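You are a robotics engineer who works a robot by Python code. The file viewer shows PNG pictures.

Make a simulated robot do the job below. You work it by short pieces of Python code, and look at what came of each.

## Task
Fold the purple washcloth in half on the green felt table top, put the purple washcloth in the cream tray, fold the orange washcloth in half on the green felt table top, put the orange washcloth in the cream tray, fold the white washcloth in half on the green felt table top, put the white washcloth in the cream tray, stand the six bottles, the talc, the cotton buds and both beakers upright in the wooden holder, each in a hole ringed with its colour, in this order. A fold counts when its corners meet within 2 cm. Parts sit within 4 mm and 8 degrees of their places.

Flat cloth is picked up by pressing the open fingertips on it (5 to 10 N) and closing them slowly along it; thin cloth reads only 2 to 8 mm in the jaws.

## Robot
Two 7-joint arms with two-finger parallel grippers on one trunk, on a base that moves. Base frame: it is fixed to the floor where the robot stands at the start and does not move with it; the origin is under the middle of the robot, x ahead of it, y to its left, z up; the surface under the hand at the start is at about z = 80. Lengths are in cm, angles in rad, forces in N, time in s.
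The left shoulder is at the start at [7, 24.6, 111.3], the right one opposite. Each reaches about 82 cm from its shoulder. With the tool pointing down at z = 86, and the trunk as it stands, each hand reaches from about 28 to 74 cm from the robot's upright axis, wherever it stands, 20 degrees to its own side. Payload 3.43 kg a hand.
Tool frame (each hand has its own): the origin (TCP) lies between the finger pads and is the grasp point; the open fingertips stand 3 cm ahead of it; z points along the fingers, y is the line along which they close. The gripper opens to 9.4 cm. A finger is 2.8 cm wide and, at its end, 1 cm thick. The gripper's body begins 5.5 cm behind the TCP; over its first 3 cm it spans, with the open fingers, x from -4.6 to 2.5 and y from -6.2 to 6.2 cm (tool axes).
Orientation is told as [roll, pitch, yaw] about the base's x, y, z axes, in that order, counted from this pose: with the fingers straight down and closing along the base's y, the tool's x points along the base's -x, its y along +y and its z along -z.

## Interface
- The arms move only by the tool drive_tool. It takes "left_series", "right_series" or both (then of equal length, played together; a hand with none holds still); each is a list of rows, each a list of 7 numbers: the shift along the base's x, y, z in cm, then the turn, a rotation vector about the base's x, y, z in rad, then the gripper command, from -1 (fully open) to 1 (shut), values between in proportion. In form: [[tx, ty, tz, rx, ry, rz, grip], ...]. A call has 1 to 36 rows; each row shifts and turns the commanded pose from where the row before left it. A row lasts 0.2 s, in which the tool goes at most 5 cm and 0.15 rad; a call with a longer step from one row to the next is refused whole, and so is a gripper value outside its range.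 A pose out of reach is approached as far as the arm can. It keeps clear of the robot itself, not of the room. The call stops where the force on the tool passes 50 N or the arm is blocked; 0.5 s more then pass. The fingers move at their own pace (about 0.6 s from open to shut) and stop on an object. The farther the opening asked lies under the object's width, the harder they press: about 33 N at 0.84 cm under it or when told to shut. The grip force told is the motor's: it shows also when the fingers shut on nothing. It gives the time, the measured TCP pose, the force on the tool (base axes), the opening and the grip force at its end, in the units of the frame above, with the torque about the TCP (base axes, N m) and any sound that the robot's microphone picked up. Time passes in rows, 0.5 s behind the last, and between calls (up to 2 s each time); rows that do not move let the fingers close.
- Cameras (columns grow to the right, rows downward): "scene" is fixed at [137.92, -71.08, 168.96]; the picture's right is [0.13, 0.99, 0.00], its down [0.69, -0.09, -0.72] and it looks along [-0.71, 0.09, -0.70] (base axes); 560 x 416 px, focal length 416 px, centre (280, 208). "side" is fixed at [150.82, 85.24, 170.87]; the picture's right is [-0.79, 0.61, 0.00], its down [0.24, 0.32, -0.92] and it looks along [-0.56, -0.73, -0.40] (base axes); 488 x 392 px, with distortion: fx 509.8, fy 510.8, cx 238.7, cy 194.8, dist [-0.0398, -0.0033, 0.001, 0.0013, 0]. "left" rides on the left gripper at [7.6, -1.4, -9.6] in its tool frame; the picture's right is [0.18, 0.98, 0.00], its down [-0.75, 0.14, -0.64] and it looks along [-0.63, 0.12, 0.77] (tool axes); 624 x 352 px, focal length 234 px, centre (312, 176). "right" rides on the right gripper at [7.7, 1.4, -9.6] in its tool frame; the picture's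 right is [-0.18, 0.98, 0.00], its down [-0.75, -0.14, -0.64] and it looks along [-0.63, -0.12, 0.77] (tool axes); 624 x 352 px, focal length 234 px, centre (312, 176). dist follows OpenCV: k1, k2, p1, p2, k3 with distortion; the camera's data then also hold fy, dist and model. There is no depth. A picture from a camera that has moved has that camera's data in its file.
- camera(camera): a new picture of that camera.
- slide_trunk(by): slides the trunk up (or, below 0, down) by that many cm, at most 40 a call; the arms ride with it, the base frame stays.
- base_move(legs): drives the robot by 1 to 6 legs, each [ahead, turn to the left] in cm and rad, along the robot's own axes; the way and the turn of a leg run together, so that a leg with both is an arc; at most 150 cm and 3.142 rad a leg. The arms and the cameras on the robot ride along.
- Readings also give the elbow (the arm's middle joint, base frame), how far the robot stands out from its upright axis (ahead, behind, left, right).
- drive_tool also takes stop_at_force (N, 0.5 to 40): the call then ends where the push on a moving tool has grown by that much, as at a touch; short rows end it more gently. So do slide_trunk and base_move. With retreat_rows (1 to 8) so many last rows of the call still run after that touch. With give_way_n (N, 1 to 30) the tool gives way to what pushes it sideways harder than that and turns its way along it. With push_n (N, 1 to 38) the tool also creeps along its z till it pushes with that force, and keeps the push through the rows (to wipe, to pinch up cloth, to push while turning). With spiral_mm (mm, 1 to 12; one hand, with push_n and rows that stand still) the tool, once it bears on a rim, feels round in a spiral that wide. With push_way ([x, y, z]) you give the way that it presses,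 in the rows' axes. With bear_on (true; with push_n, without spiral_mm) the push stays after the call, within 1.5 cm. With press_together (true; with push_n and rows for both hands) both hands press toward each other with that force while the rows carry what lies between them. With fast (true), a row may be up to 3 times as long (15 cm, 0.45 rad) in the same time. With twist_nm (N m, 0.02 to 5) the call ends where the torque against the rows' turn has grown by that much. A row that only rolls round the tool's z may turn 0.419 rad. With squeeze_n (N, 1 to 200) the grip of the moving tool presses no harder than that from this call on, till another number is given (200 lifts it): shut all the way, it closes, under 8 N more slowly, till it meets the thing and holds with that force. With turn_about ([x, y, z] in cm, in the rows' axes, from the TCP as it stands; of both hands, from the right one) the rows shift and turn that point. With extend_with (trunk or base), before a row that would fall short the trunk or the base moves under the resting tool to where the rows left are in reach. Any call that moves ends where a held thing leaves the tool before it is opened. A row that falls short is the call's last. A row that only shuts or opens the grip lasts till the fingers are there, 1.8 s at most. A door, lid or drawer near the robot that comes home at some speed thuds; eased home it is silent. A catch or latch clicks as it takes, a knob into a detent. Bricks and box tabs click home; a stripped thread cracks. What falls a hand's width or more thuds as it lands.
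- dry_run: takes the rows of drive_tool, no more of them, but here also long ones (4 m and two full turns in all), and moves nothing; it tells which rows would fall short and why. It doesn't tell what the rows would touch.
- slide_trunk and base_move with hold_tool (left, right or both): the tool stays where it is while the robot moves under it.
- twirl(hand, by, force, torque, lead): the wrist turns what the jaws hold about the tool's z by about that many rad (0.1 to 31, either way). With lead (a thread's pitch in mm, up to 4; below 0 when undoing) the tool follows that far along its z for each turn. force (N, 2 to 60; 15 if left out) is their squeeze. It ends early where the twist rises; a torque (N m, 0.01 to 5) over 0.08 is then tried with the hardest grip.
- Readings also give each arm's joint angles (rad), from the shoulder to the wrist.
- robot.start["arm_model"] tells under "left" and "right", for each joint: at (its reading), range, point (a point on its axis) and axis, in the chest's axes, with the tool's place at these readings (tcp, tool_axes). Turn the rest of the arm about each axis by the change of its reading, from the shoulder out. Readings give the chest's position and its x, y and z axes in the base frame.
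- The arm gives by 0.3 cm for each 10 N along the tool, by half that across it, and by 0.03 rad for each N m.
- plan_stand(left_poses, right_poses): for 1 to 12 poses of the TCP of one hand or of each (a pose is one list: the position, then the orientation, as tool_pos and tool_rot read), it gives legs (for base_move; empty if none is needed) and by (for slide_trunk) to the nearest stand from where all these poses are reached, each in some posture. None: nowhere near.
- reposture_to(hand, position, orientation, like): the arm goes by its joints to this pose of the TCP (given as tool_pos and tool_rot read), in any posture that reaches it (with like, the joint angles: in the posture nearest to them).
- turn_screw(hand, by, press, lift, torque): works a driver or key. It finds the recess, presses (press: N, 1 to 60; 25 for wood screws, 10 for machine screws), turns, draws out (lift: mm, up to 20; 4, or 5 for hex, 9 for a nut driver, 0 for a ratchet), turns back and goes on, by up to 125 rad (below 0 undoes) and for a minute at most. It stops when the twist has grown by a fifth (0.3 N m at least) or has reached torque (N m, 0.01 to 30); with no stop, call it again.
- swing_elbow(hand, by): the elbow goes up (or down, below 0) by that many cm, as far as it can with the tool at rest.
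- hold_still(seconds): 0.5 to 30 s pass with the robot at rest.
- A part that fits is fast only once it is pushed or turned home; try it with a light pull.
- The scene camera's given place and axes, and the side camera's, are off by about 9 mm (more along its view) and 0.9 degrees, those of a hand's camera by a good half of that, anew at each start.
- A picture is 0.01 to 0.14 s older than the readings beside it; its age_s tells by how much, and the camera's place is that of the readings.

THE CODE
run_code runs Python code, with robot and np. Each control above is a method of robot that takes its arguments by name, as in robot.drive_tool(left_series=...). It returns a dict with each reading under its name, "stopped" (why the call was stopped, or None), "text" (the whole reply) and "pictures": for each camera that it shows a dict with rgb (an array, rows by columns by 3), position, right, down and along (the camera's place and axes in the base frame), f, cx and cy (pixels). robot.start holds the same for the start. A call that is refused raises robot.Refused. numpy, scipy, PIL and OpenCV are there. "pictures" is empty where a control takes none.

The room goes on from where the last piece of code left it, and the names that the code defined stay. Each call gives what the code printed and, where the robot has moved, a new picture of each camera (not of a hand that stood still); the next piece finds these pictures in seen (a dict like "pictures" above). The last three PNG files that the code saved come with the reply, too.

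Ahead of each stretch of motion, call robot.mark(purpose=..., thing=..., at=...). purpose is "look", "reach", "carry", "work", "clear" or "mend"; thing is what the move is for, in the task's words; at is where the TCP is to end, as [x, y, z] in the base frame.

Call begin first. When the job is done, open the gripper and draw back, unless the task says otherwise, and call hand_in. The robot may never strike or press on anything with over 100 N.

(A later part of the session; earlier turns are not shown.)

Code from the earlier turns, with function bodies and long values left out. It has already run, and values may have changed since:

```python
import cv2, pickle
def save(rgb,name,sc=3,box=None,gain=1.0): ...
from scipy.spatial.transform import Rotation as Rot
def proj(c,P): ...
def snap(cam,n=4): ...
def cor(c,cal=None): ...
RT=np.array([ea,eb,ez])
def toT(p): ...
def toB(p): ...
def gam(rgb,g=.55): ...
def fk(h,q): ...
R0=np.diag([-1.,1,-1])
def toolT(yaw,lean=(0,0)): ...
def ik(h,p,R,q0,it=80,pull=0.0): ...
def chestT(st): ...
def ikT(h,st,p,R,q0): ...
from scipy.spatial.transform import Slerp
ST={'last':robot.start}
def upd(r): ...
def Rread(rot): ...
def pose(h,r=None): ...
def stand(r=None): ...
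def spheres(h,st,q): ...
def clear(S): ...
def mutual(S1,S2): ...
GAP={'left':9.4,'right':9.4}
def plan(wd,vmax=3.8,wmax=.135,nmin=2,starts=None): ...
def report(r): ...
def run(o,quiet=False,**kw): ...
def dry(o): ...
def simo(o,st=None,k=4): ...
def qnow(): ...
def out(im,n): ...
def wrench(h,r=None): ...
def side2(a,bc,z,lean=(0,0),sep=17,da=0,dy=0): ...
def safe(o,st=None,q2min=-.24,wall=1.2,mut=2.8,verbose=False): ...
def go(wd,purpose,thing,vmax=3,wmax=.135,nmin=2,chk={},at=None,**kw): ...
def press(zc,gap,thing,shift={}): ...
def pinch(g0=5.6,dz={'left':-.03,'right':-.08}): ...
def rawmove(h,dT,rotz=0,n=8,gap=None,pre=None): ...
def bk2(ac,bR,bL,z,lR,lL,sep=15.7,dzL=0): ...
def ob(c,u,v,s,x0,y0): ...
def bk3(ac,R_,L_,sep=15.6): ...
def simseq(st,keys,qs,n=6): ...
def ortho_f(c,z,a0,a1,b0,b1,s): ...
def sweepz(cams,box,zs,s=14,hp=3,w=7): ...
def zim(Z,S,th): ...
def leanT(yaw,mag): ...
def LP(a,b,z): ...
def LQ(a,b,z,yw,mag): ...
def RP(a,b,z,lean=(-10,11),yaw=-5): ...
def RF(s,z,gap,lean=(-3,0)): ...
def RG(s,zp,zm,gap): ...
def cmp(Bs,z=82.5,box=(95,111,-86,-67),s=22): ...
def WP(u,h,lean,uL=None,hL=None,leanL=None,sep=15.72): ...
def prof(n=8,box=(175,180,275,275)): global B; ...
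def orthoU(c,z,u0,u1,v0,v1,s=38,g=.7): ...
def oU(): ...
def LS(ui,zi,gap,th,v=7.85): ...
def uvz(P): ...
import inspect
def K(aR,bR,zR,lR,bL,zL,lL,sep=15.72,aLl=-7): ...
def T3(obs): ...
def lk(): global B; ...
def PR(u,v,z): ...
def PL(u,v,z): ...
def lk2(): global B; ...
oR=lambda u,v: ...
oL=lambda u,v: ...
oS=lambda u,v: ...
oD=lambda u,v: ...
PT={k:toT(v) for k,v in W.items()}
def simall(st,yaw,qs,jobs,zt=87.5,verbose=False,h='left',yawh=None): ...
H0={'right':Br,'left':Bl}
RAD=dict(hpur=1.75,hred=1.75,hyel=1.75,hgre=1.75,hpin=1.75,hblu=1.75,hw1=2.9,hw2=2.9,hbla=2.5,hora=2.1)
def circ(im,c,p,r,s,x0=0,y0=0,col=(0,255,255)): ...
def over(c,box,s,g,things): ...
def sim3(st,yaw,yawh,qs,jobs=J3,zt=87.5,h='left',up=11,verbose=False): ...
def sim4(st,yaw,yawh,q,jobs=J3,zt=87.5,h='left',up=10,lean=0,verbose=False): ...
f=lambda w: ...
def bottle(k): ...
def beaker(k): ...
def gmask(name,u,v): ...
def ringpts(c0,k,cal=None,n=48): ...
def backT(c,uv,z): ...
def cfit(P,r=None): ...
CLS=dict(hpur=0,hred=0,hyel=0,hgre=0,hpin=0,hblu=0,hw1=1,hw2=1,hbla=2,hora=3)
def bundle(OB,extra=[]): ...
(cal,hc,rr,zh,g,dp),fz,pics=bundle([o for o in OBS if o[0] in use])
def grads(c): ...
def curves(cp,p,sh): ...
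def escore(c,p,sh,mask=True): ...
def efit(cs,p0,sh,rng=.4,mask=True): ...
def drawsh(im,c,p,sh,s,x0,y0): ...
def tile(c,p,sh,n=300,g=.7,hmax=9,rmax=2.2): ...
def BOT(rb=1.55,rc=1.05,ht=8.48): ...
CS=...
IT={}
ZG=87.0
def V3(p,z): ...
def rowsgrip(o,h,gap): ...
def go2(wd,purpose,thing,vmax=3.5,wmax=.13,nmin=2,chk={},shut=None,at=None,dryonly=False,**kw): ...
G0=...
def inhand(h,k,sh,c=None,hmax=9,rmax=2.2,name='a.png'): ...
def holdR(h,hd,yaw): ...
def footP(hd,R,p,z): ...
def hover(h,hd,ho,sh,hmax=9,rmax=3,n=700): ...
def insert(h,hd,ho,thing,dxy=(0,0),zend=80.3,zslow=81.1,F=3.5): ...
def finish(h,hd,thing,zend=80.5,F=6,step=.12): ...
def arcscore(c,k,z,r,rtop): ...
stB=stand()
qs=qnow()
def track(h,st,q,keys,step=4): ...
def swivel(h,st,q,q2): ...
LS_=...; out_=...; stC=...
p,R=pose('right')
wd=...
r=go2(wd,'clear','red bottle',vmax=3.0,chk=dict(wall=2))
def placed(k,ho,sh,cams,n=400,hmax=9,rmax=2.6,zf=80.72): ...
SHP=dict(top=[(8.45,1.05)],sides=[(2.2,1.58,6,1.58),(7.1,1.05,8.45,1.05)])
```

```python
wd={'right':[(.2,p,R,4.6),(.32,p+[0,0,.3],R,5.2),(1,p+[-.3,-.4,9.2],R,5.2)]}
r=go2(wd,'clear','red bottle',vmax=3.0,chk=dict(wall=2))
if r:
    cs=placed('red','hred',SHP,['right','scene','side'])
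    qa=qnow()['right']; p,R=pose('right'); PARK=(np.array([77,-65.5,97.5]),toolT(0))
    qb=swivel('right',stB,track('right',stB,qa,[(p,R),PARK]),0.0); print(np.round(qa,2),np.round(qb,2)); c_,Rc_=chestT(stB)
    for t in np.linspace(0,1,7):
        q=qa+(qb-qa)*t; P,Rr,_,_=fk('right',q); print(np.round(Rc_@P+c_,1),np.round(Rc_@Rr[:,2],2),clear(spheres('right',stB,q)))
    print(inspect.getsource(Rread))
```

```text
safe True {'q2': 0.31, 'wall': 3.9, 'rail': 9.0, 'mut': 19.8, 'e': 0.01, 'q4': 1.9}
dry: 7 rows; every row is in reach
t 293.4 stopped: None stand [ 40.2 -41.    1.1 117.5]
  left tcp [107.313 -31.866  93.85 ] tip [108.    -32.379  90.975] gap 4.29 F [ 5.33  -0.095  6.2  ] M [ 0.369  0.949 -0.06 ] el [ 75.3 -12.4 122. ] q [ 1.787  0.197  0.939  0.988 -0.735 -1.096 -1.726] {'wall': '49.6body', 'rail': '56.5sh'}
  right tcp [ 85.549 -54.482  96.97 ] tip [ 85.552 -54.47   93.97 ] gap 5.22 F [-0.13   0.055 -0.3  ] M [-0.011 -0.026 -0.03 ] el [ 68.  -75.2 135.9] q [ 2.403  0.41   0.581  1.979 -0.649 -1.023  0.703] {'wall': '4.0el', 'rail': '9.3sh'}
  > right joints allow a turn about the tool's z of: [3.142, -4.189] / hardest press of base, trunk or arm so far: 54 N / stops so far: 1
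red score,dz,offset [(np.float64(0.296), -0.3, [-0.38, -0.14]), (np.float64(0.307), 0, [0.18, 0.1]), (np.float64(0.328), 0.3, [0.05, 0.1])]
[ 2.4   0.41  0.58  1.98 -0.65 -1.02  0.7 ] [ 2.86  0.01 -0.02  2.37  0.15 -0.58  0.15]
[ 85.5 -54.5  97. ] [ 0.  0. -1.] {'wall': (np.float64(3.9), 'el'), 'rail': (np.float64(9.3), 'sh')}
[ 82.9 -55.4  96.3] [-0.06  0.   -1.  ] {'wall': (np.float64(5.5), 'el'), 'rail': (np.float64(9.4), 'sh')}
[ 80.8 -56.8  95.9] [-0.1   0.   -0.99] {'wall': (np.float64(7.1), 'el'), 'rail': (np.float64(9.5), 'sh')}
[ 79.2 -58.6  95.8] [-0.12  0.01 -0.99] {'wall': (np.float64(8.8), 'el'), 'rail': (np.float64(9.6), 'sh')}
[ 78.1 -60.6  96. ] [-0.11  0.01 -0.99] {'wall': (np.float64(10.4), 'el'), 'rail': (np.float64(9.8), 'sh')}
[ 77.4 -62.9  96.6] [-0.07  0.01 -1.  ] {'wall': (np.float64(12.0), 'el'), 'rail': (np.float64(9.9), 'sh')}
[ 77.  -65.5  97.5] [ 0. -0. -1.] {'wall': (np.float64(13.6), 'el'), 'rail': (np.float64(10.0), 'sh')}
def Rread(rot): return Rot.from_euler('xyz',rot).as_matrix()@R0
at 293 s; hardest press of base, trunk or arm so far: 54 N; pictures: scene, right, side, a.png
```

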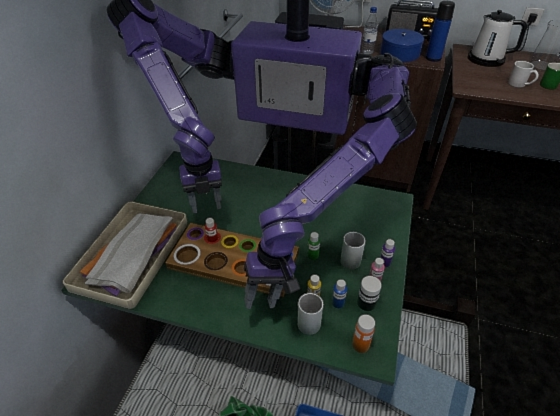

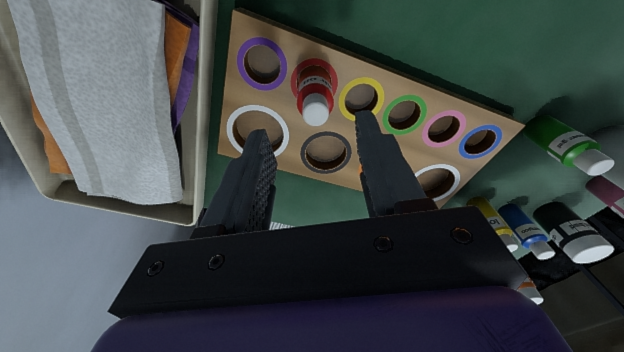

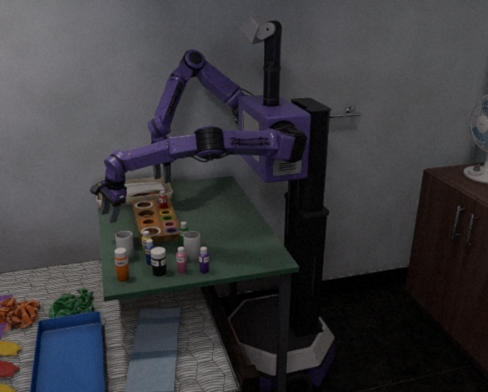

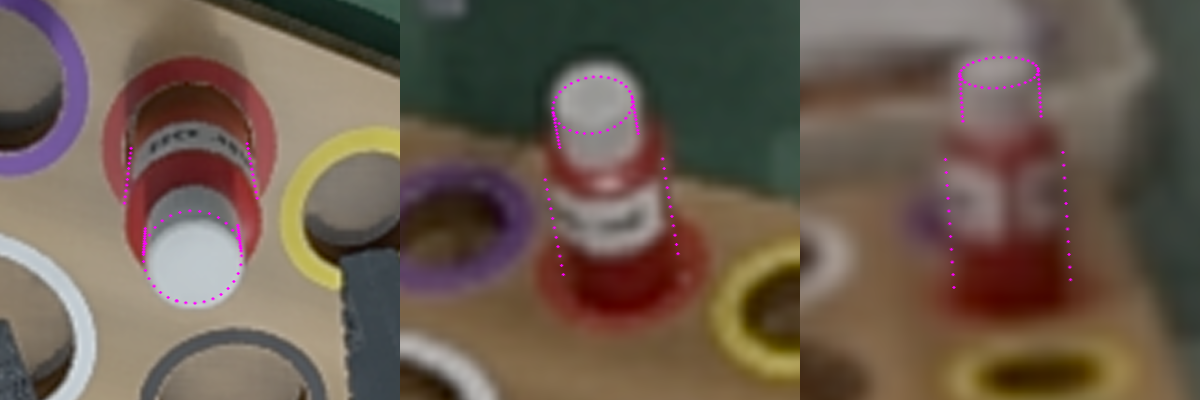

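```python
cN=cs[0]
for k,keys in (('gre',[('Bw2','right'),('A8','left'),('A9','right'),('A5','left')]),('red',[('A3','right'),('A3','left'),('Bw10','right')]),('pur',[('Bw2','left'),('A9','left')]),('blu',[('H1','right'),('Bw2','right')])):
    cc=[CS[x] for x in keys]+([cN] if k=='gre' else [])
    print(k,'base z',sorted([(round(float(sum(escore(c_,V3(IT[k],z),dict(base=[(0,1.56)]))[0] for c_ in cc)),3),round(float(z),2)) for z in np.arange(79.5,80.8,.05)])[::-1][:3],
      'top z',sorted([(round(float(sum(escore(c_,V3(IT[k],z),dict(top=[(0,1.05)]))[0] for c_ in cc)),3),round(float(z),2)) for z in np.arange(88.2,89.2,.05)])[::-1][:2])
print('red placed top',sorted([(round(float(efit([cN],V3(PT['hred'],z),dict(top=[(0,1.05)]),.3)[1]),3),round(float(z),2),np.round(efit([cN],V3(PT['hred'],z),dict(top=[(0,1.05)]),.3)[0][:2]-PT['hred'][:2],2).tolist()) for z in np.arange(89.0,89.7,.1)])[::-1])
c_=G0['right']; box=(165,95,345,215); s=7
im=cv2.resize(gam(c_['rgb'][box[1]:box[3],box[0]:box[2]],.5),None,fx=s,fy=s,interpolation=cv2.INTER_CUBIC).copy(); out(im,'a.png')
c_=H0['left']; save(gam(c_['rgb'],.8),'b.png',7,(100,125,270,230))
c_=CS['H1','right']; save(gam(c_['rgb'],.6),'c.png',8,(340,40,470,160))
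```

```text
gre base z [(1.045, 80.05), (1.037, 80.0), (1.029, 80.1)] top z [(2.368, 88.6), (2.311, 88.65)]
red base z [(0.602, 80.15), (0.602, 80.1), (0.598, 80.05)] top z [(1.531, 88.65), (1.53, 88.6)]
pur base z [(0.43, 80.05), (0.429, 80.1), (0.422, 80.0)] top z [(1.049, 88.6), (1.038, 88.65)]
blu base z [(0.62, 80.0), (0.609, 79.95), (0.594, 80.05)] top z [(1.116, 88.6), (1.07, 88.65)]
red placed top [(0.417, 89.7, [-0.04, 0.07]), (0.417, 89.6, [0.0, 0.1]), (0.417, 89.5, [0.05, 0.09]), (0.417, 89.4, [0.09, 0.11]), (0.417, 89.3, [0.12, 0.13]), (0.417, 89.2, [0.16, 0.16]), (0.417, 89.1, [0.19, 0.17]), (0.417, 89.0, [0.24, 0.17])]
at 293 s; hardest press of base, trunk or arm so far: 54 N; pictures: a.png, b.png, c.png
```

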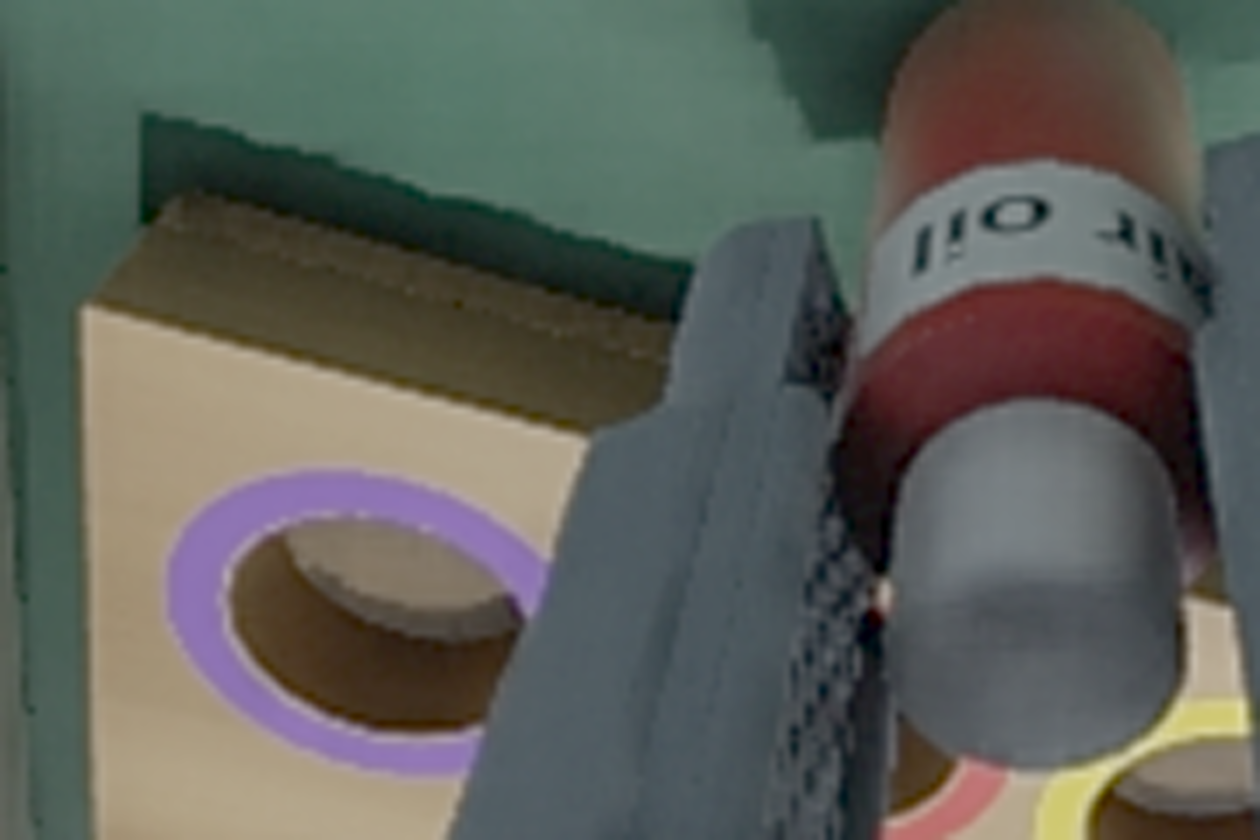

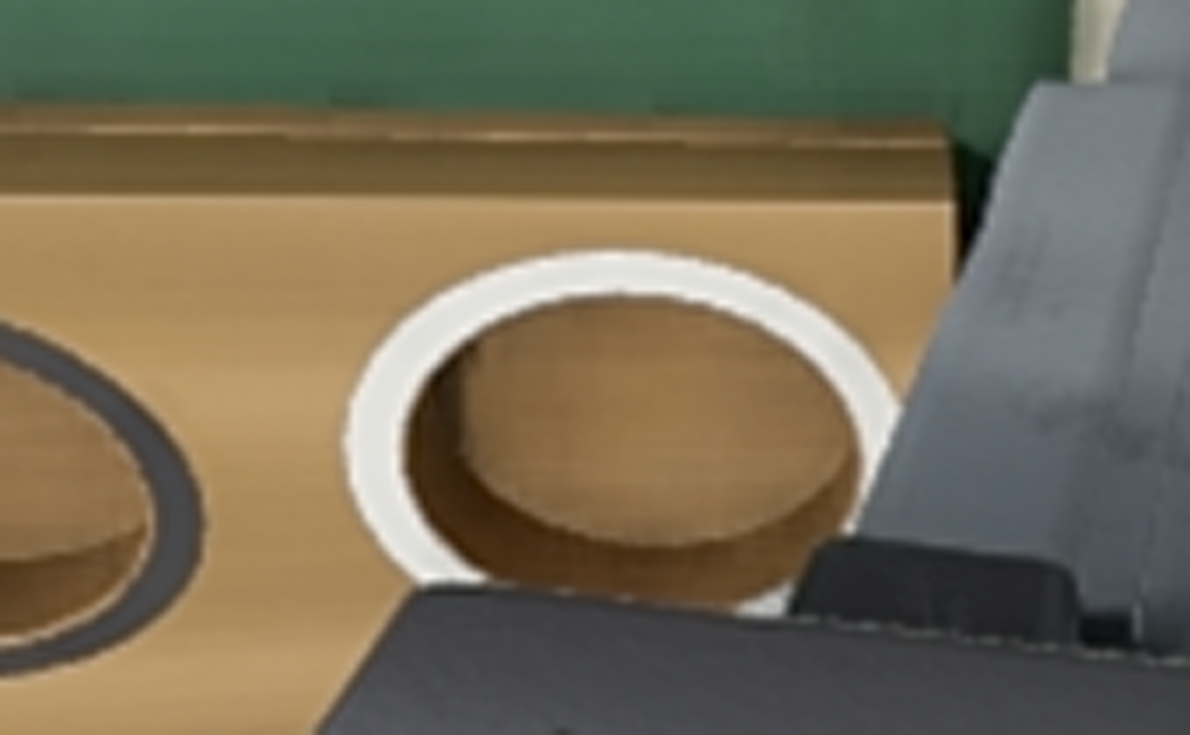

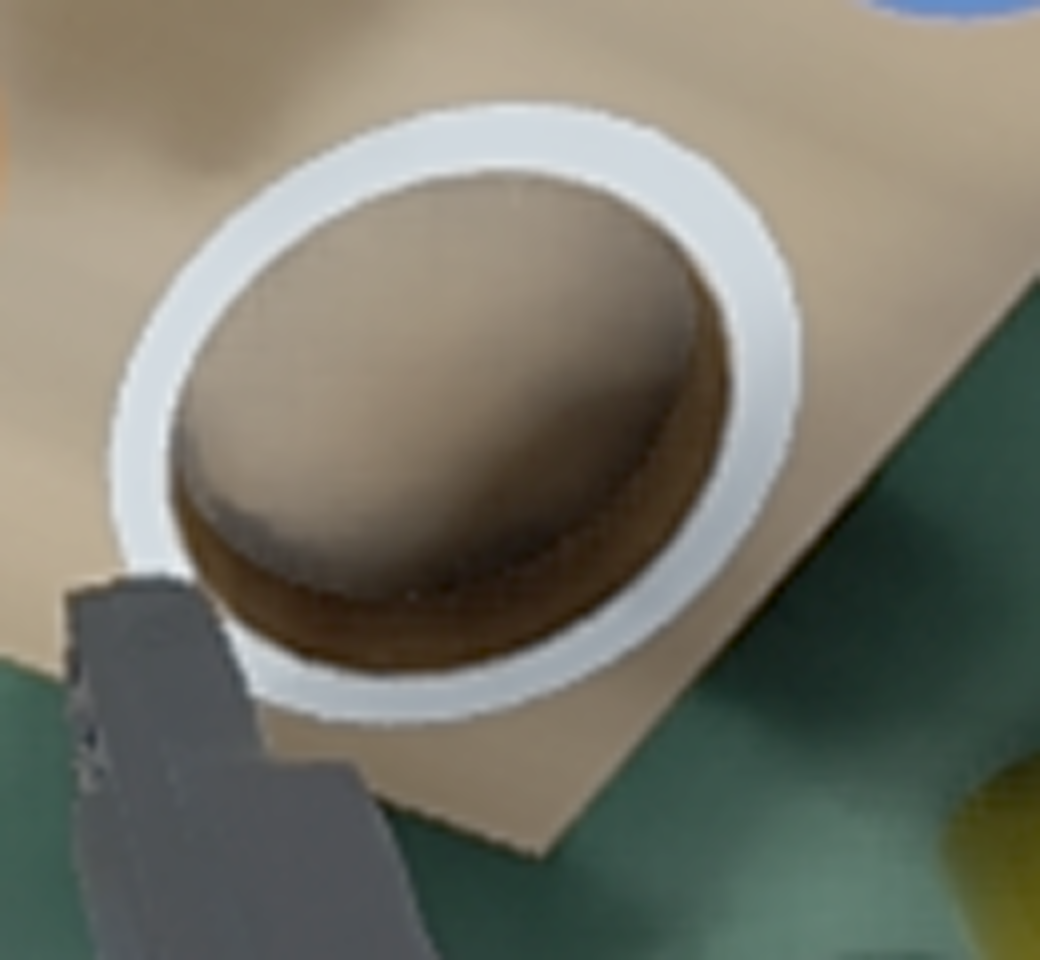

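```python
pos=toB(PARK[0]); rot=Rot.from_matrix(RT.T@PARK[1]@R0.T).as_euler('xyz')
robot.mark(purpose='clear',thing='red bottle',at=pos.tolist())
r=upd(robot.reposture_to(hand='right',position=pos.tolist(),orientation=rot.tolist(),like=qb.tolist())); report(r)
```

```text
t 295.1 stopped: None stand [ 40.3 -41.    1.1 117.5]
  left tcp [107.329 -31.88   93.86 ] tip [108.017 -32.394  90.985] gap 4.29 F [ 5.145 -0.171  6.3  ] M [ 0.366  0.905 -0.04 ] el [ 75.3 -12.4 122. ] q [ 1.787  0.197  0.939  0.988 -0.735 -1.096 -1.726] {'wall': '49.6body', 'rail': '56.5sh'}
  right tcp [ 77.043 -65.486  97.52 ] tip [ 77.049 -65.48   94.52 ] gap 5.22 F [0.055 0.13  0.3  ] M [-0.01  0.05 -0.06] el [ 58.4 -65.6 144.5] q [ 2.866  0.007 -0.017  2.368  0.145 -0.574  0.15 ] {'wall': '13.6el', 'rail': '10.1sh'}
  > hardest press of base, trunk or arm so far: 54 N / stops so far: 1
at 295 s; hardest press of base, trunk or arm so far: 54 N; pictures: scene, right, side
```

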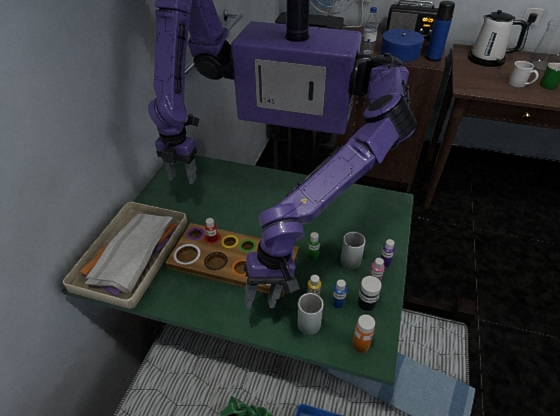

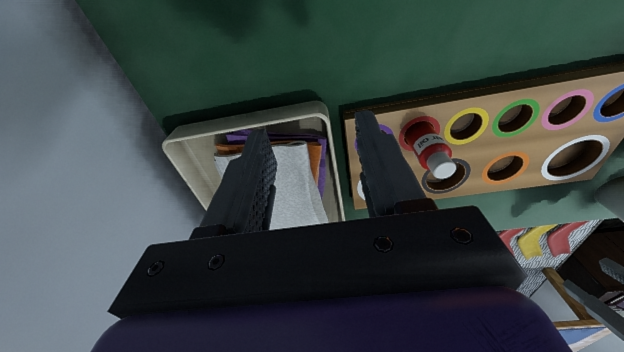

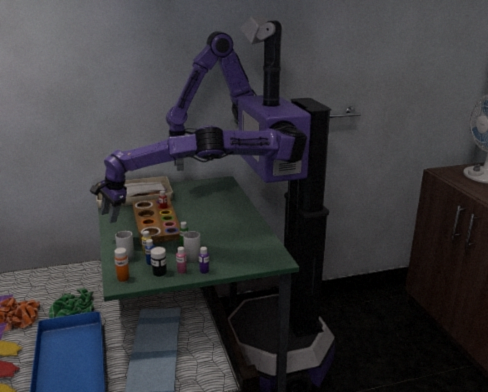

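```python
for k in('bla','ora','bk1','bk2'): IT[k]=V3(PT[k]+[.2,.2,0],80.22)
OB={k:[IT[k][0],IT[k][1],1.6,88.65] for k in('yel','gre','blu','pin','pur')}
OB.update(red=[*PT['hred'][:2],1.6,89.45],bla=[*IT['bla'][:2],2.4,88.6],ora=[*IT['ora'][:2],2.0,90.7],bk1=[*IT['bk1'][:2],2.85,89.3],bk2=[*IT['bk2'][:2],2.85,89.3])
def handpts(gap):
    o=[]
    for s in(-1,1):
        for z in(3,2.2,1.5,0,-1.5,-3,-4.5):
            th=1.05 if z>1.6 else 1.85
            o+=[(x,s*(gap/2+y),z) for x in(-1.4,0,1.4) for y in(0,th)]
    o+=[(x,y,-5.5) for x in np.linspace(-4.6,2.5,5) for y in np.linspace(-6.2,6.2,7)]+[(7.6+x,-1.4+y,-8) for x in(-2,2) for y in(-2,2)]
    return np.array(o)
def cyl(P,ob):
    dr=np.hypot(P[:,0]-ob[0],P[:,1]-ob[1])-ob[2]; dz=P[:,2]-ob[3]
    return np.where((dr>0)&(dz>0),np.hypot(dr,dz),np.maximum(dr,dz)).min()
def sweep(o,h,held=None,hd=None,skip=()):
    rows,ps=o[h]; g=np.r_[max(GAP[h],ST['last'][h+'_finger_gap']),(1-rows[:,6])*4.7]; best={}
    for i in range(len(ps)-1):
        if i>0 and not rows[i,:6].any(): continue
        for t in(0,.5,1):
            p=ps[i][0]*(1-t)+ps[i+1][0]*t; R=ps[i][1] if t<.6 else ps[i+1][1]
            gp=max(g[i]*(1-t)+g[i+1]*t,2*OB[held][2] if held else 0); P=p+handpts(gp)@R.T
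            if held:
                f=p+R@hd['o']; a=np.linspace(0,2*np.pi,16); P=np.vstack([P,np.c_[f[0]+OB[held][2]*np.cos(a),f[1]+OB[held][2]*np.sin(a),np.full(16,f[2]-.22)]])
            for k,ob_ in OB.items():
                if k!=held and k not in skip: best[k]=min(best.get(k,99),cyl(P,ob_))
            d=np.max(np.c_[82.3-P[:,0],P[:,0]-97.9,-62.9-P[:,1],P[:,1]+29.8,P[:,2]-82.55],axis=1).min(); best['holder']=min(best.get('holder',99),d)
    return sorted((round(float(v),2),k) for k,v in best.items())[:3]
def go3(wd,purpose,thing,held=None,hd=None,skip=(),need=.45,vmax=3.6,wmax=.13,nmin=2,shut=None,q2min=-.3,**kw):
    h='left'; o=plan(wd,vmax=vmax,wmax=wmax,nmin=nmin)
    if shut: o={h:rowsgrip(o,h,0)}
    s=sweep(o,h,held,hd,skip); print('clearance',s)
    if s[0][0]<need or not safe(o,q2min=q2min): simo(o,k=3); return None
    if 'every row' not in dry(o): return None
    robot.mark(purpose=purpose,thing=thing,at=toB(wd[h][-1][1]).tolist()); r=run(o,quiet=True,**kw); brief(r); return r
def brief(r,h='left'):
    p,R=pose(h,r); print('t',r['t'],'stopped',r['stopped'],'tcp',np.round(p,2),'gap',r[h+'_finger_gap'],r[h+'_grasp_force'],'F',np.round(wrench(h,r),2),'q',np.round(r[h+'_joint angles'],2),'el',np.round(toT(r[h+'_elbow'])),[l for l in r['text'].split('\n') if any(w in l for w in('sound','heard','hardest','short'))])
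SHH=dict(top=[(8.4,1.05)],sides=[(.3,1.58,3,1.58),(7.1,1.05,8.4,1.05)],base=[(-.15,1.56)])
p=IT['yel']; R=toolT(-130)
wd={'left':[(.22,np.array([103.2,-28.4,95.2]),toolT(-141,(-1,5)),4.9),(.46,np.array([97.9,-23.8,94.9]),toolT(-131),5.1),(.62,V3(p+[.1,-.1,0],92.8),R,5.1),(.76,V3(p,90.4),R,5.1),(1,V3(p,ZG),R,5.1)]}
r=go3(wd,'reach','yellow bottle',vmax=3.0,shut=True,squeeze_n=15)
if r: HD=inhand('left','yel',SHH)
```

```text
clearance [(0.89, 'yel'), (1.26, 'bk2'), (1.63, 'blu')]
safe True {'q2': 0.2, 'wall': 13.6, 'rail': 10.1, 'mut': 34.1, 'e': 0.01, 'q4': 0.99}
dry: 14 rows; every row is in reach
t 299.4 stopped None tcp [ 96.14 -22.32  86.98] gap 3.13 12.9 F [ 5.59 -0.21  6.    0.24  0.8   0.06] q [ 1.92  0.39  0.69  1.43 -0.76 -1.1  -1.27] el [ 73.  -6. 125.] ['hardest press of base, trunk or arm so far: 54 N']
yel at [ 96.18 -22.27] planned [ 96.15 -22.28] foot in tool [ 0.06 -0.01  6.76] foot-fit [0.01 0.  ] top-fit [0.   0.02]
at 299 s; hardest press of base, trunk or arm so far: 54 N; pictures: scene, left, side, a.png
```

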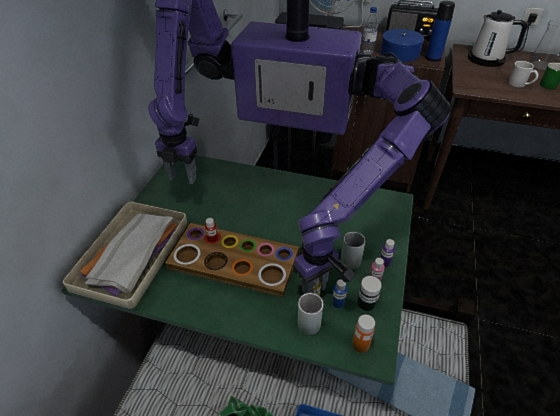

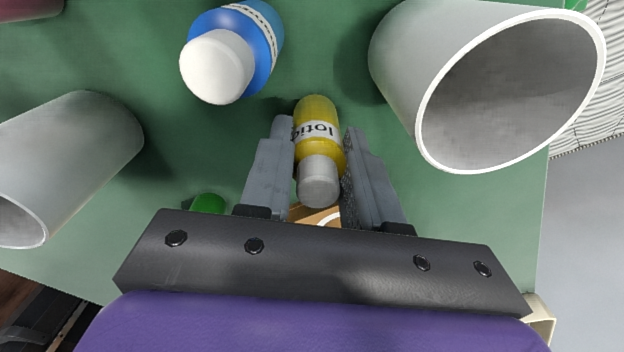

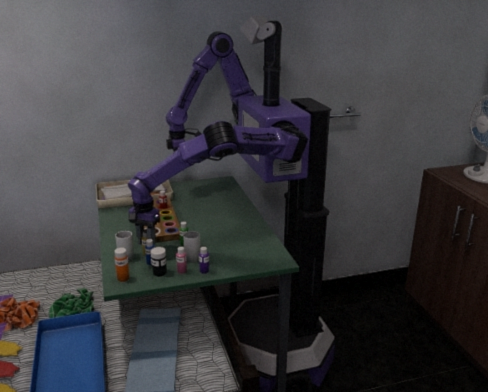

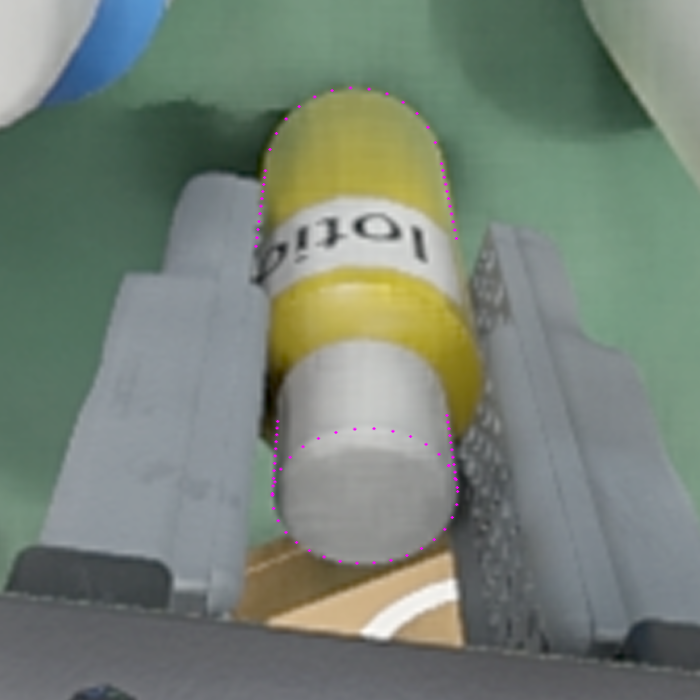

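```python
GRAB={'yel':HD}
def carry(k,ho,thing,hd,yaw,top=85.8,via=None,vmax=3.6,yaw0=None,zhov=83.35,**kw):
    p0,Ra=pose('left'); f0=p0+Ra@hd['o']; hp=PT[ho]; Rb=holdR('left',hd,yaw); sl=Slerp([0,1],Rot.from_matrix([Ra,Rb])); D=np.linalg.norm((hp-f0)[:2]); u=(hp-f0)/D
    up=top-f0[2]; dn=top-zhov; pts=[(V3(f0+u*.15,f0[2]+min(up*.55,up-1.5)),.0),(V3(f0+u*min(3,D*.2),top-.6),.12)]
    pts+=[(V3(v,top+.3),.5) for v in (via or [f0+u*D/2])]+[(V3(hp-u*min(2.2,D*.15),top-min(.7,dn*.3)),.95),(V3(hp-u*.15,zhov+dn*.3),1),(V3(hp,zhov),1)]
    P=np.array([f0]+[x[0] for x in pts]); L=np.linalg.norm(np.diff(P,axis=0),axis=1)*np.array([1.35,1.1]+[1]*(len(pts)-4)+[1.3,2.2]); T=np.cumsum(L)/L.sum()
    wd={'left':[(t,x-sl(s).as_matrix()@hd['o'],sl(s).as_matrix(),0) for t,(x,s) in zip(T,pts)]}
    return go3(wd,'carry',thing,held=k,hd=hd,vmax=vmax,**kw)
r=carry('yel','hyel','yellow bottle',HD,-105,q2min=-.27)
if r: c,q=hover('left',HD,'hyel',SHH)
```

```text
clearance [(0.58, 'holder'), (1.57, 'bk2'), (1.8, 'blu')]
safe True {'q2': -0.25, 'wall': 13.6, 'rail': 10.0, 'mut': 7.7, 'e': 0.0, 'q4': 1.4}
dry: 13 rows; every row is in reach
t 302.4 stopped None tcp [ 85.85 -48.87  90.18] gap 3.13 13.1 F [ 4.33 -0.29  3.9   0.2   0.64  0.05] q [ 2.06 -0.25  0.78  1.41 -0.49 -1.04 -0.42] el [ 72. -25. 128.] ['hardest press of base, trunk or arm so far: 54 N']
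foot (reckoned) [ 85.88 -48.82  83.42] seen [ 85.9  -48.79] hole [ 85.84 -48.89]
  ring hgre 32 [0.05 0.11]  ring hora 14 [0.05 0.11]
at 302 s; hardest press of base, trunk or arm so far: 54 N; pictures: scene, left, side, a.png
```

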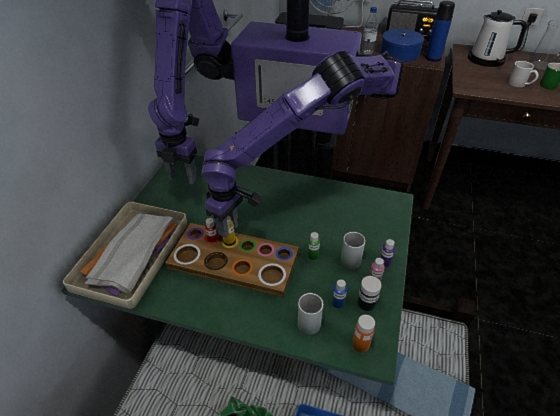

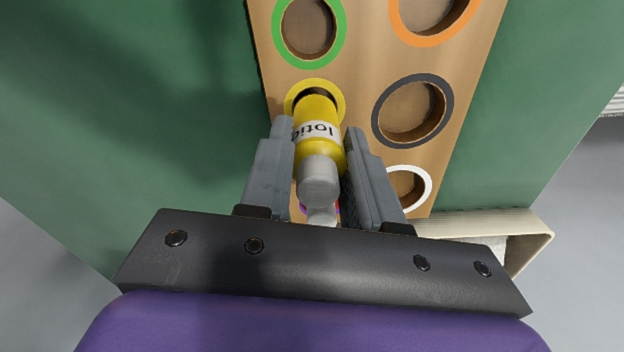

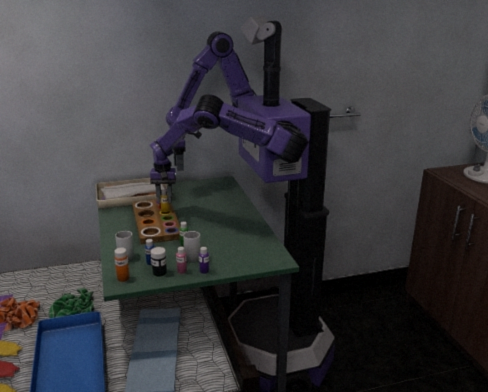

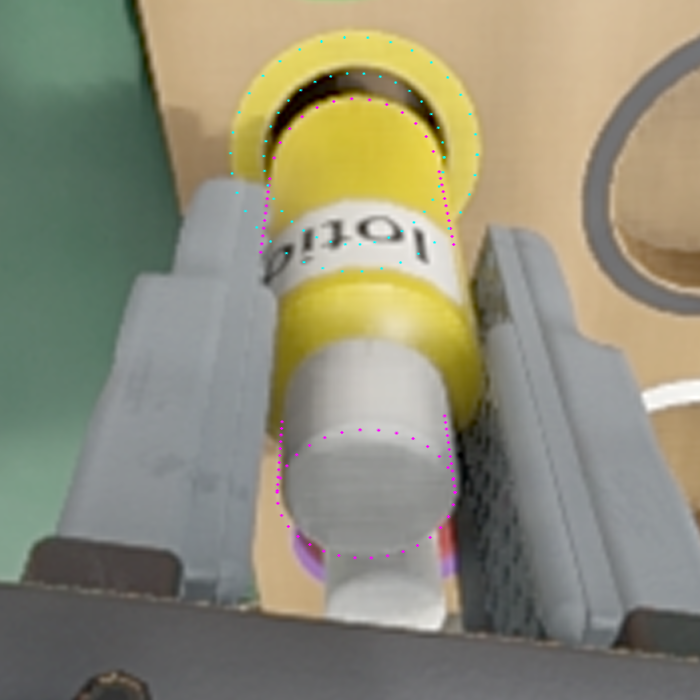

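```python
r=insert('left',HD,'hyel','yellow bottle',zend=80.75,zslow=81.35,F=4)
c=GRAB['yel']['c']; print('blue',efit([c],IT['blu'],BOT(1.57,1.05,8.4),.3))
def BK(rb=2.75,rt=2.78,h=9.0): return dict(top=[(h,rt)],sides=[(.3,rb,h-.2,rt)],base=[(-.2,rb)])
cs=[c,CS['H1','left'],CS['A7','right']]; res_=[]
for rb in(2.6,2.7,2.8):
    for rt in(2.7,2.8,2.9):
        for h_ in(8.8,8.95,9.1):
            q,s=efit(cs[:2],IT['bk2'],BK(rb,rt,h_),.3); res_.append((round(float(s),3),rb,rt,h_,np.round(q[:2],2).tolist()))
print(sorted(res_)[::-1][:5]); _,rb,rt,h_,q=max(res_); SHK=BK(rb,rt,h_); IT['bk2']=V3(q,80.22)
out(np.hstack([tile(x,IT['bk2'],SHK,450,.8,9,3) for x in cs]),'a.png')
```

```text
t 305.1 stopped: stopped in row 10 (left hand): the force on the tool changed by as much as was asked; the commanded pose now lies on the row's line, as far along as the tool got foot [ 85.85 -48.83  81.02] dF [-4.14 -0.18 -3.8  -0.12 -0.66 -0.04] gap 3.13 12.7 []
blue (array([ 95.761, -15.89 ,  80.22 ]), np.float64(0.4195751762236112))
[(0.399, 2.8, 2.8, 8.95, [103.65, -21.55]), (0.384, 2.8, 2.8, 8.8, [103.61, -21.53]), (0.37, 2.8, 2.9, 8.8, [103.66, -21.61]), (0.358, 2.8, 2.7, 9.1, [103.64, -21.53]), (0.354, 2.8, 2.8, 9.1, [103.7, -21.58])]
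at 305 s; hardest press of base, trunk or arm so far: 54 N; pictures: scene, left, side, a.png
```

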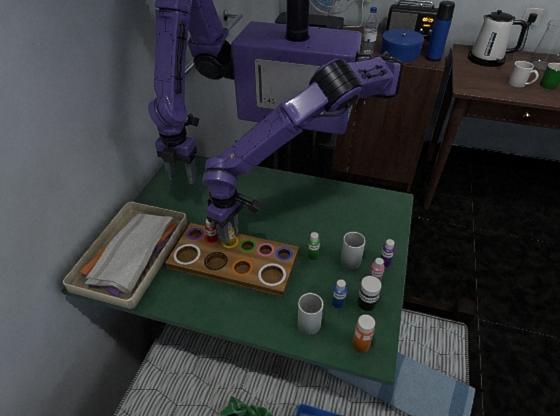

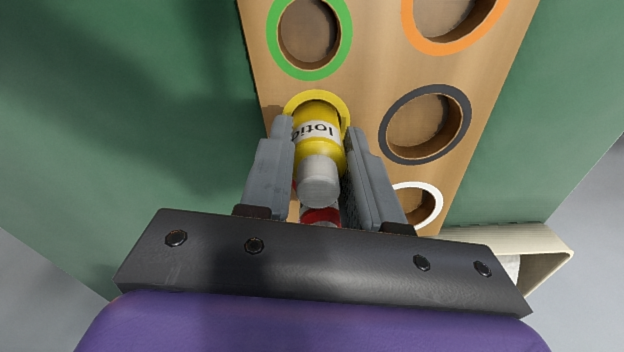

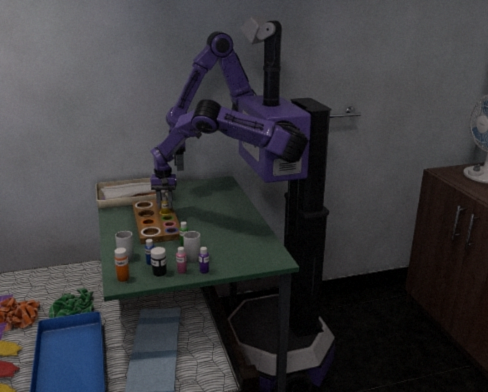

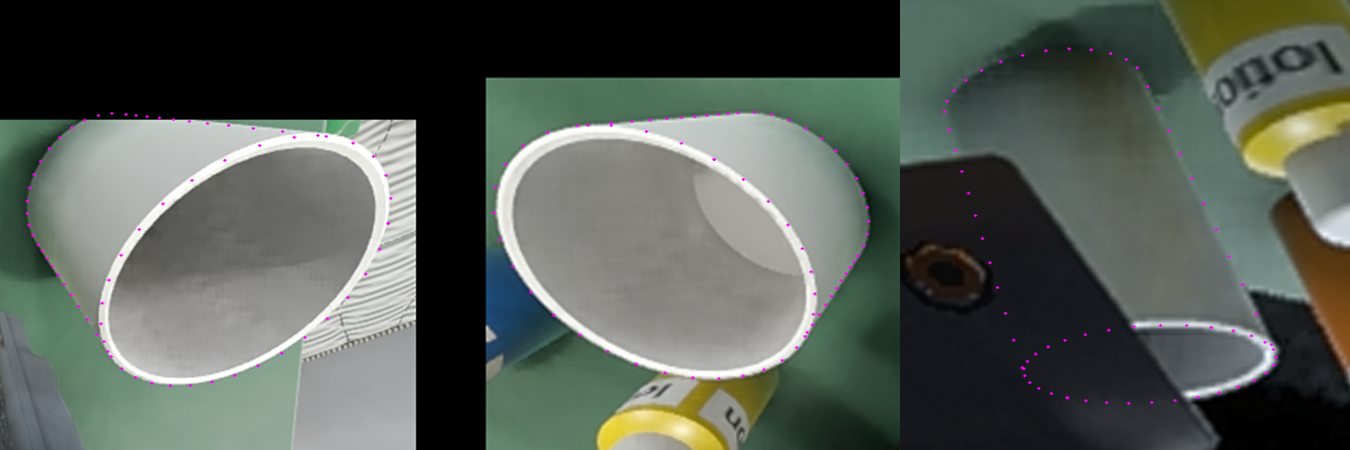

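```python
def release(k,ho,thing,gap,top,toward,rise=6.4,slide=1.6):
    p,R=pose('left'); OB[k][0:2]=PT[ho][:2]; OB[k][3]=top; x=R[:,0]*np.sign(R[:2,0]@(np.array(toward[:2])-p[:2])); x[2]=0
    wd={'left':[(.2,p,R,gap-.5),(.32,p+[0,0,.3],R,gap),(.7,p+[0,0,rise*.65]+x*slide*.15,R,gap),(1,p+[0,0,rise]+x*slide,R,gap)]}
    return go3(wd,'clear',thing,skip=(k,),vmax=2.8)
def reach(k,thing,yaw,gap=5.1,zg=ZG,top=95.0,via=None,vmax=3.8,**kw):
    p0,Ra=pose('left'); p=IT[k]; Rb=toolT(yaw); sl=Slerp([0,1],Rot.from_matrix([Ra,Rb])); D=np.linalg.norm((p-p0)[:2]); u=(p-p0)/D; zc=OB[k][3]+3
    pts=[(V3(v,top+.4),.5) for v in (via or [p0+u*D*.45])]+[(V3(p-u*min(2.6,D*.2),top-.4),.95),(V3(p-u*.25,zc+.9),1),(V3(p,zc-1.4),1),(V3(p,zg),1)]
    P=np.array([p0]+[x[0] for x in pts]); L=np.linalg.norm(np.diff(P,axis=0),axis=1)*np.array([1]*(len(pts)-3)+[1.3,1.5,1.5]); T=np.cumsum(L)/L.sum()
    wd={'left':[(t,x,sl(s).as_matrix(),gap) for t,(x,s) in zip(T,pts)]}
    return go3(wd,'reach',thing,vmax=vmax,shut=True,**kw)
def check(k,ho,sh,cams=('left','right'),hmax=9,rmax=2.6,name='b.png'):
    cs=[cor(snap(x,4)) for x in cams]; q,s=efit(cs[:1],V3(PT[ho],81.0),sh,.4); print(k,'stands off its hole by',np.round(q[:2]-PT[ho][:2],2),round(s,3))
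    out(np.hstack([tile(c,V3(PT[ho],81.0),sh,400,.7,hmax,rmax) for c in cs]),name); return cs,np.linalg.norm(q[:2]-PT[ho][:2])
SHP=dict(top=[(8.4,1.05)],sides=[(2.0,1.58,6,1.58),(7.1,1.05,8.4,1.05)])
IT['blu']=np.array([95.77,-15.9,80.22]); OB['bk2'][:2]=IT['bk2'][:2]
r=release('yel','hyel','yellow bottle',5.1,89.45,IT['gre'])
if r:
    cs,e=check('yel','hyel',SHP)
    if e<.35:
        r=reach('gre','green bottle',-100)
        if r: HD=GRAB['gre']=inhand('left','gre',SHH)
```

```text
clearance [(2.13, 'red'), (2.22, 'holder'), (13.78, 'gre')]
safe True {'q2': -0.26, 'wall': 13.6, 'rail': 10.0, 'mut': 7.7, 'e': 0.01, 'q4': 1.38}
dry: 6 rows; every row is in reach
t 307.0 stopped None tcp [ 86.17 -47.35  94.19] gap 5.13 0.1 F [ 0.08 -0.19 -0.6   0.04  0.01  0.  ] q [ 2.14 -0.17  0.82  1.47 -0.46 -1.11 -0.42] el [ 72. -23. 131.] ['hardest press of base, trunk or arm so far: 54 N']
yel stands off its hole by [0.53 0.53] 0.0
at 307 s; hardest press of base, trunk or arm so far: 54 N; pictures: scene, left, side, b.png
```

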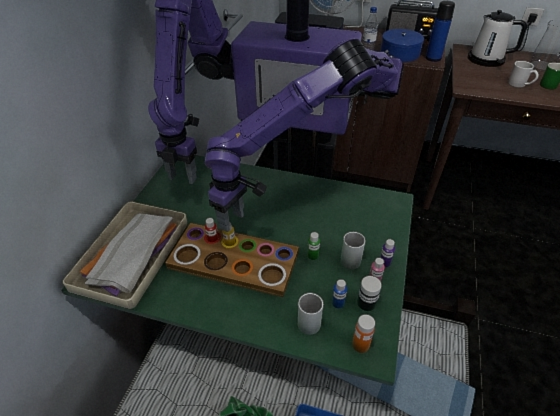

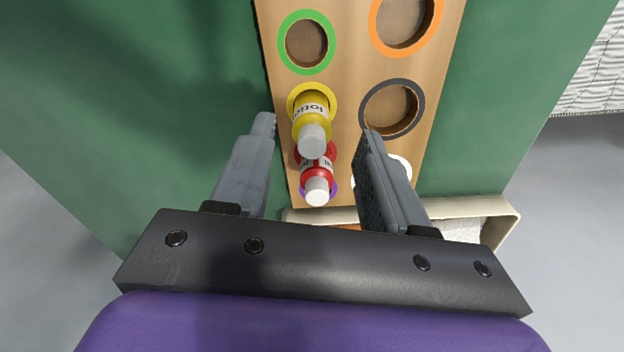

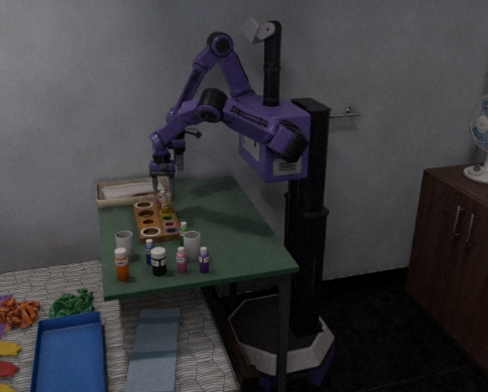

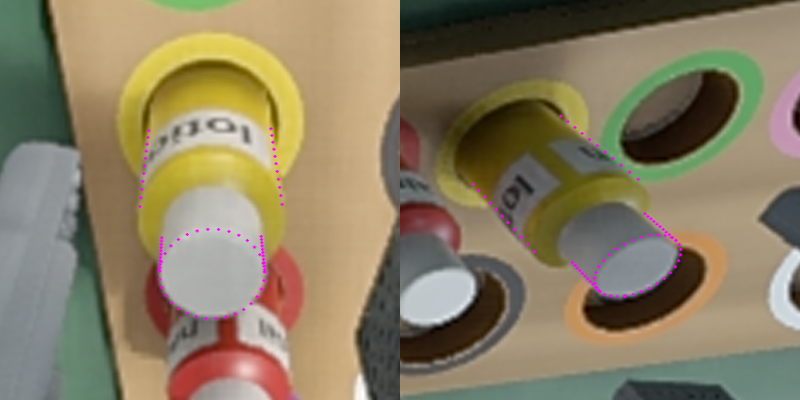

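```python
def check(k,ho,sh,cams=('left','right'),hmax=9,rmax=2.6,name='b.png'):
    cs=[cor(snap(x,4)) for x in cams]; q,s=efit(cs[:1],V3(PT[ho],81.0),sh,.4,mask=False); print(k,'stands off its hole by',np.round(q[:2]-PT[ho][:2],2),round(s,3))
    out(np.hstack([tile(c,V3(PT[ho],81.0),sh,400,.7,hmax,rmax) for c in cs]),name); return cs,np.linalg.norm(q[:2]-PT[ho][:2])
cs,e=check('yel','hyel',SHP)
r=reach('gre','green bottle',-100)
if r: HD=GRAB['gre']=inhand('left','gre',SHH)
```

```text
yel stands off its hole by [0.   0.03] 0.368
clearance [(0.93, 'gre'), (1.97, 'yel'), (2.22, 'holder')]
safe True {'q2': -0.17, 'wall': 13.6, 'rail': 10.0, 'mut': 9.4, 'e': 0.01, 'q4': 1.47}
dry: 13 rows; every row is in reach
t 311.1 stopped None tcp [ 82.5  -25.57  86.95] gap 3.13 12.8 F [ 0.04 -0.09 -0.2   0.02  0.01  0.01] q [ 2.22  0.28  0.46  2.   -0.89 -0.71 -0.51] el [ 71.  -9. 133.] ['hardest press of base, trunk or arm so far: 54 N']
gre at [ 82.52 -25.46] planned [ 82.42 -25.57] foot in tool [0.13 0.03 6.73] foot-fit [-0.02 -0.01] top-fit [0.02 0.02]
at 311 s; hardest press of base, trunk or arm so far: 54 N; pictures: scene, left, side, b.png, a.png
```

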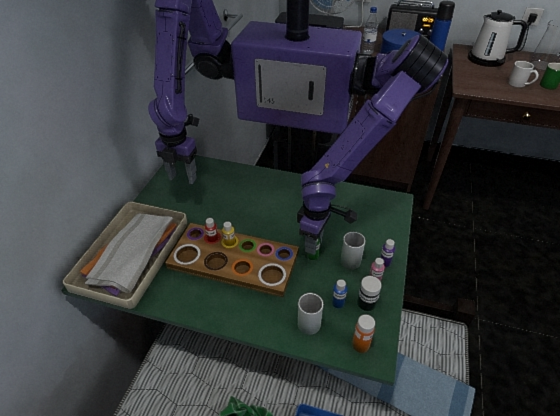

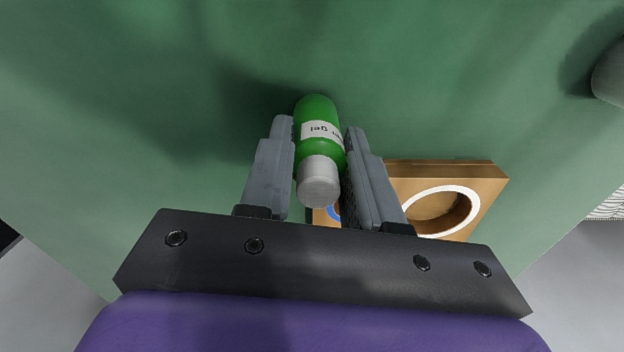

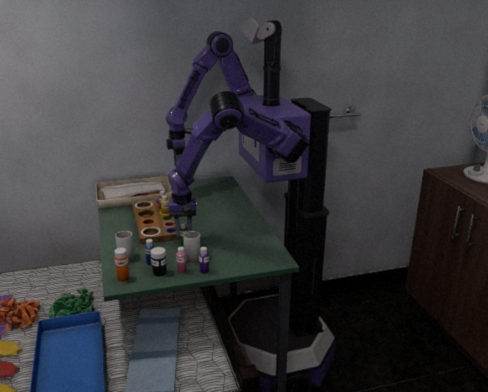

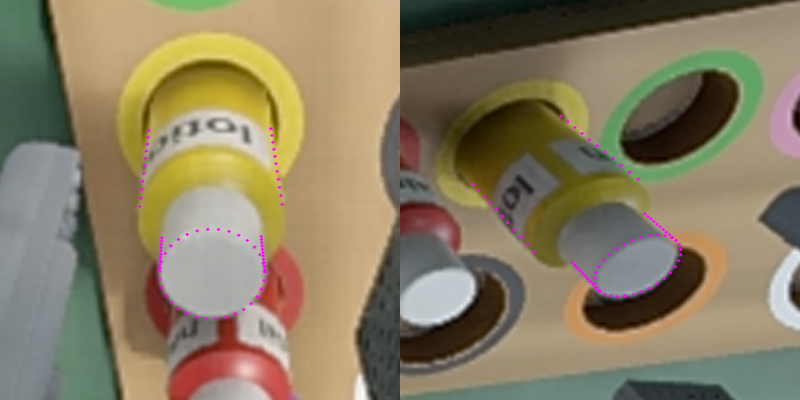

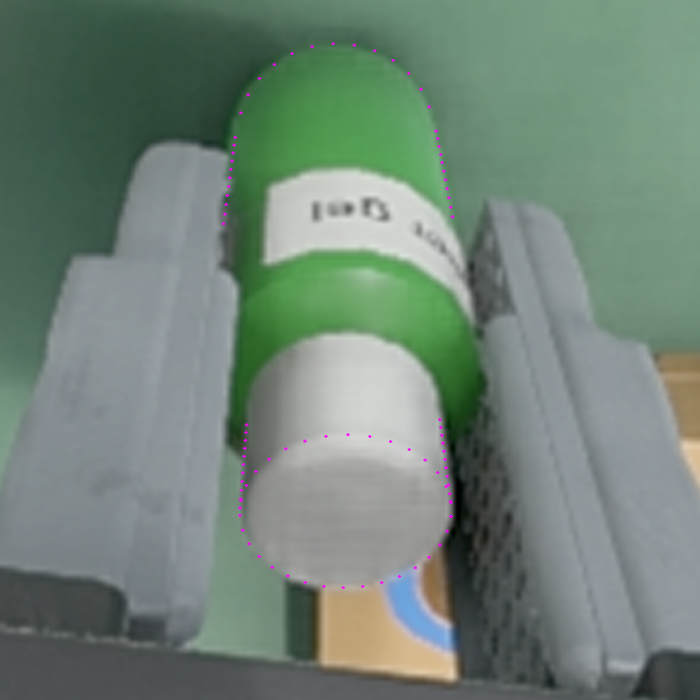

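```python
def hover(h,hd,ho,sh,hmax=9,rmax=3,n=600):
    c=cor(snap(h,6)); p,R=pose(h); ft=p+R@hd['o']; q,s=efit([c],ft,dict(base=sh['base'],sides=sh['sides'][:1]),.3,mask=False); qt,_=efit([c],ft,dict(top=sh['top'],sides=sh['sides'][1:]),.3,mask=False); offs=[]
    for k in RAD:
        if np.linalg.norm(PT[k]-PT[ho])>11: continue
        uv=ringpts(c,k)
        if len(uv)>=14:
            x,e=cfit(backT(c,uv,zh),rr[CLS[k]])
            if e<.03: offs.append(x[:2]-PT[k][:2])
    own=efit([c],PT[ho],dict(base=[(0,rr[CLS[ho]])]),.25,mask=False)[0][:2]-PT[ho][:2]
    off_=np.median(offs+[own],0); d=PT[ho][:2]+off_-q[:2]
    print('foot',np.round(ft,2),'seen',np.round(q[:2],2),'top',np.round(qt[:2],2),'rings',np.round(offs,2).tolist(),'own',np.round(own,2),'to go',np.round(d,2))
    hp=PT[ho]+[*off_,0]; im=tile(c,V3(hp,ft[2]),sh,n,.7,hmax,rmax)
    uv=proj(c,np.array([[hp[0]+x,hp[1]+y,ft[2]+z] for x in(-rmax,rmax) for y in(-rmax,rmax) for z in(0,hmax)])@RT); m=(uv.min(0)+uv.max(0))/2; w=(uv.max(0)-uv.min(0)).max(); x0,y0=m-w/2
    for r_ in(RAD[ho],rr[CLS[ho]]): circ(im,c,hp,r_,n/w,x0,y0)
    out(im,'a.png'); return c,d
HD['o']=HD['o']-[.07,0,0]
r=carry('gre','hgre','green bottle',HD,-100,top=85.6,vmax=3.2)
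if r: c,d=hover('left',HD,'hgre',SHH)
```

```text
clearance [(0.58, 'holder'), (2.12, 'yel'), (5.64, 'bk1')]
safe True {'q2': -0.11, 'wall': 13.6, 'rail': 10.1, 'mut': 12.4, 'e': 0.01, 'q4': 1.57}
dry: 11 rows; every row is in reach
t 313.8 stopped None tcp [ 85.81 -43.67  90.1 ] gap 3.13 12.5 F [ 0.41  0.06 -0.9  -0.02  0.04  0.01] q [ 2.1  -0.11  0.75  1.57 -0.56 -0.98 -0.35] el [ 73. -21. 130.] ['hardest press of base, trunk or arm so far: 54 N']
foot [ 85.83 -43.58  83.37] seen [ 85.83 -43.51] top [ 85.84 -43.56] rings [[0.03, 0.09], [0.05, 0.13]] own [0.07 0.1 ] to go [0.06 0.03]
at 314 s; hardest press of base, trunk or arm so far: 54 N; pictures: scene, left, side, a.png
```

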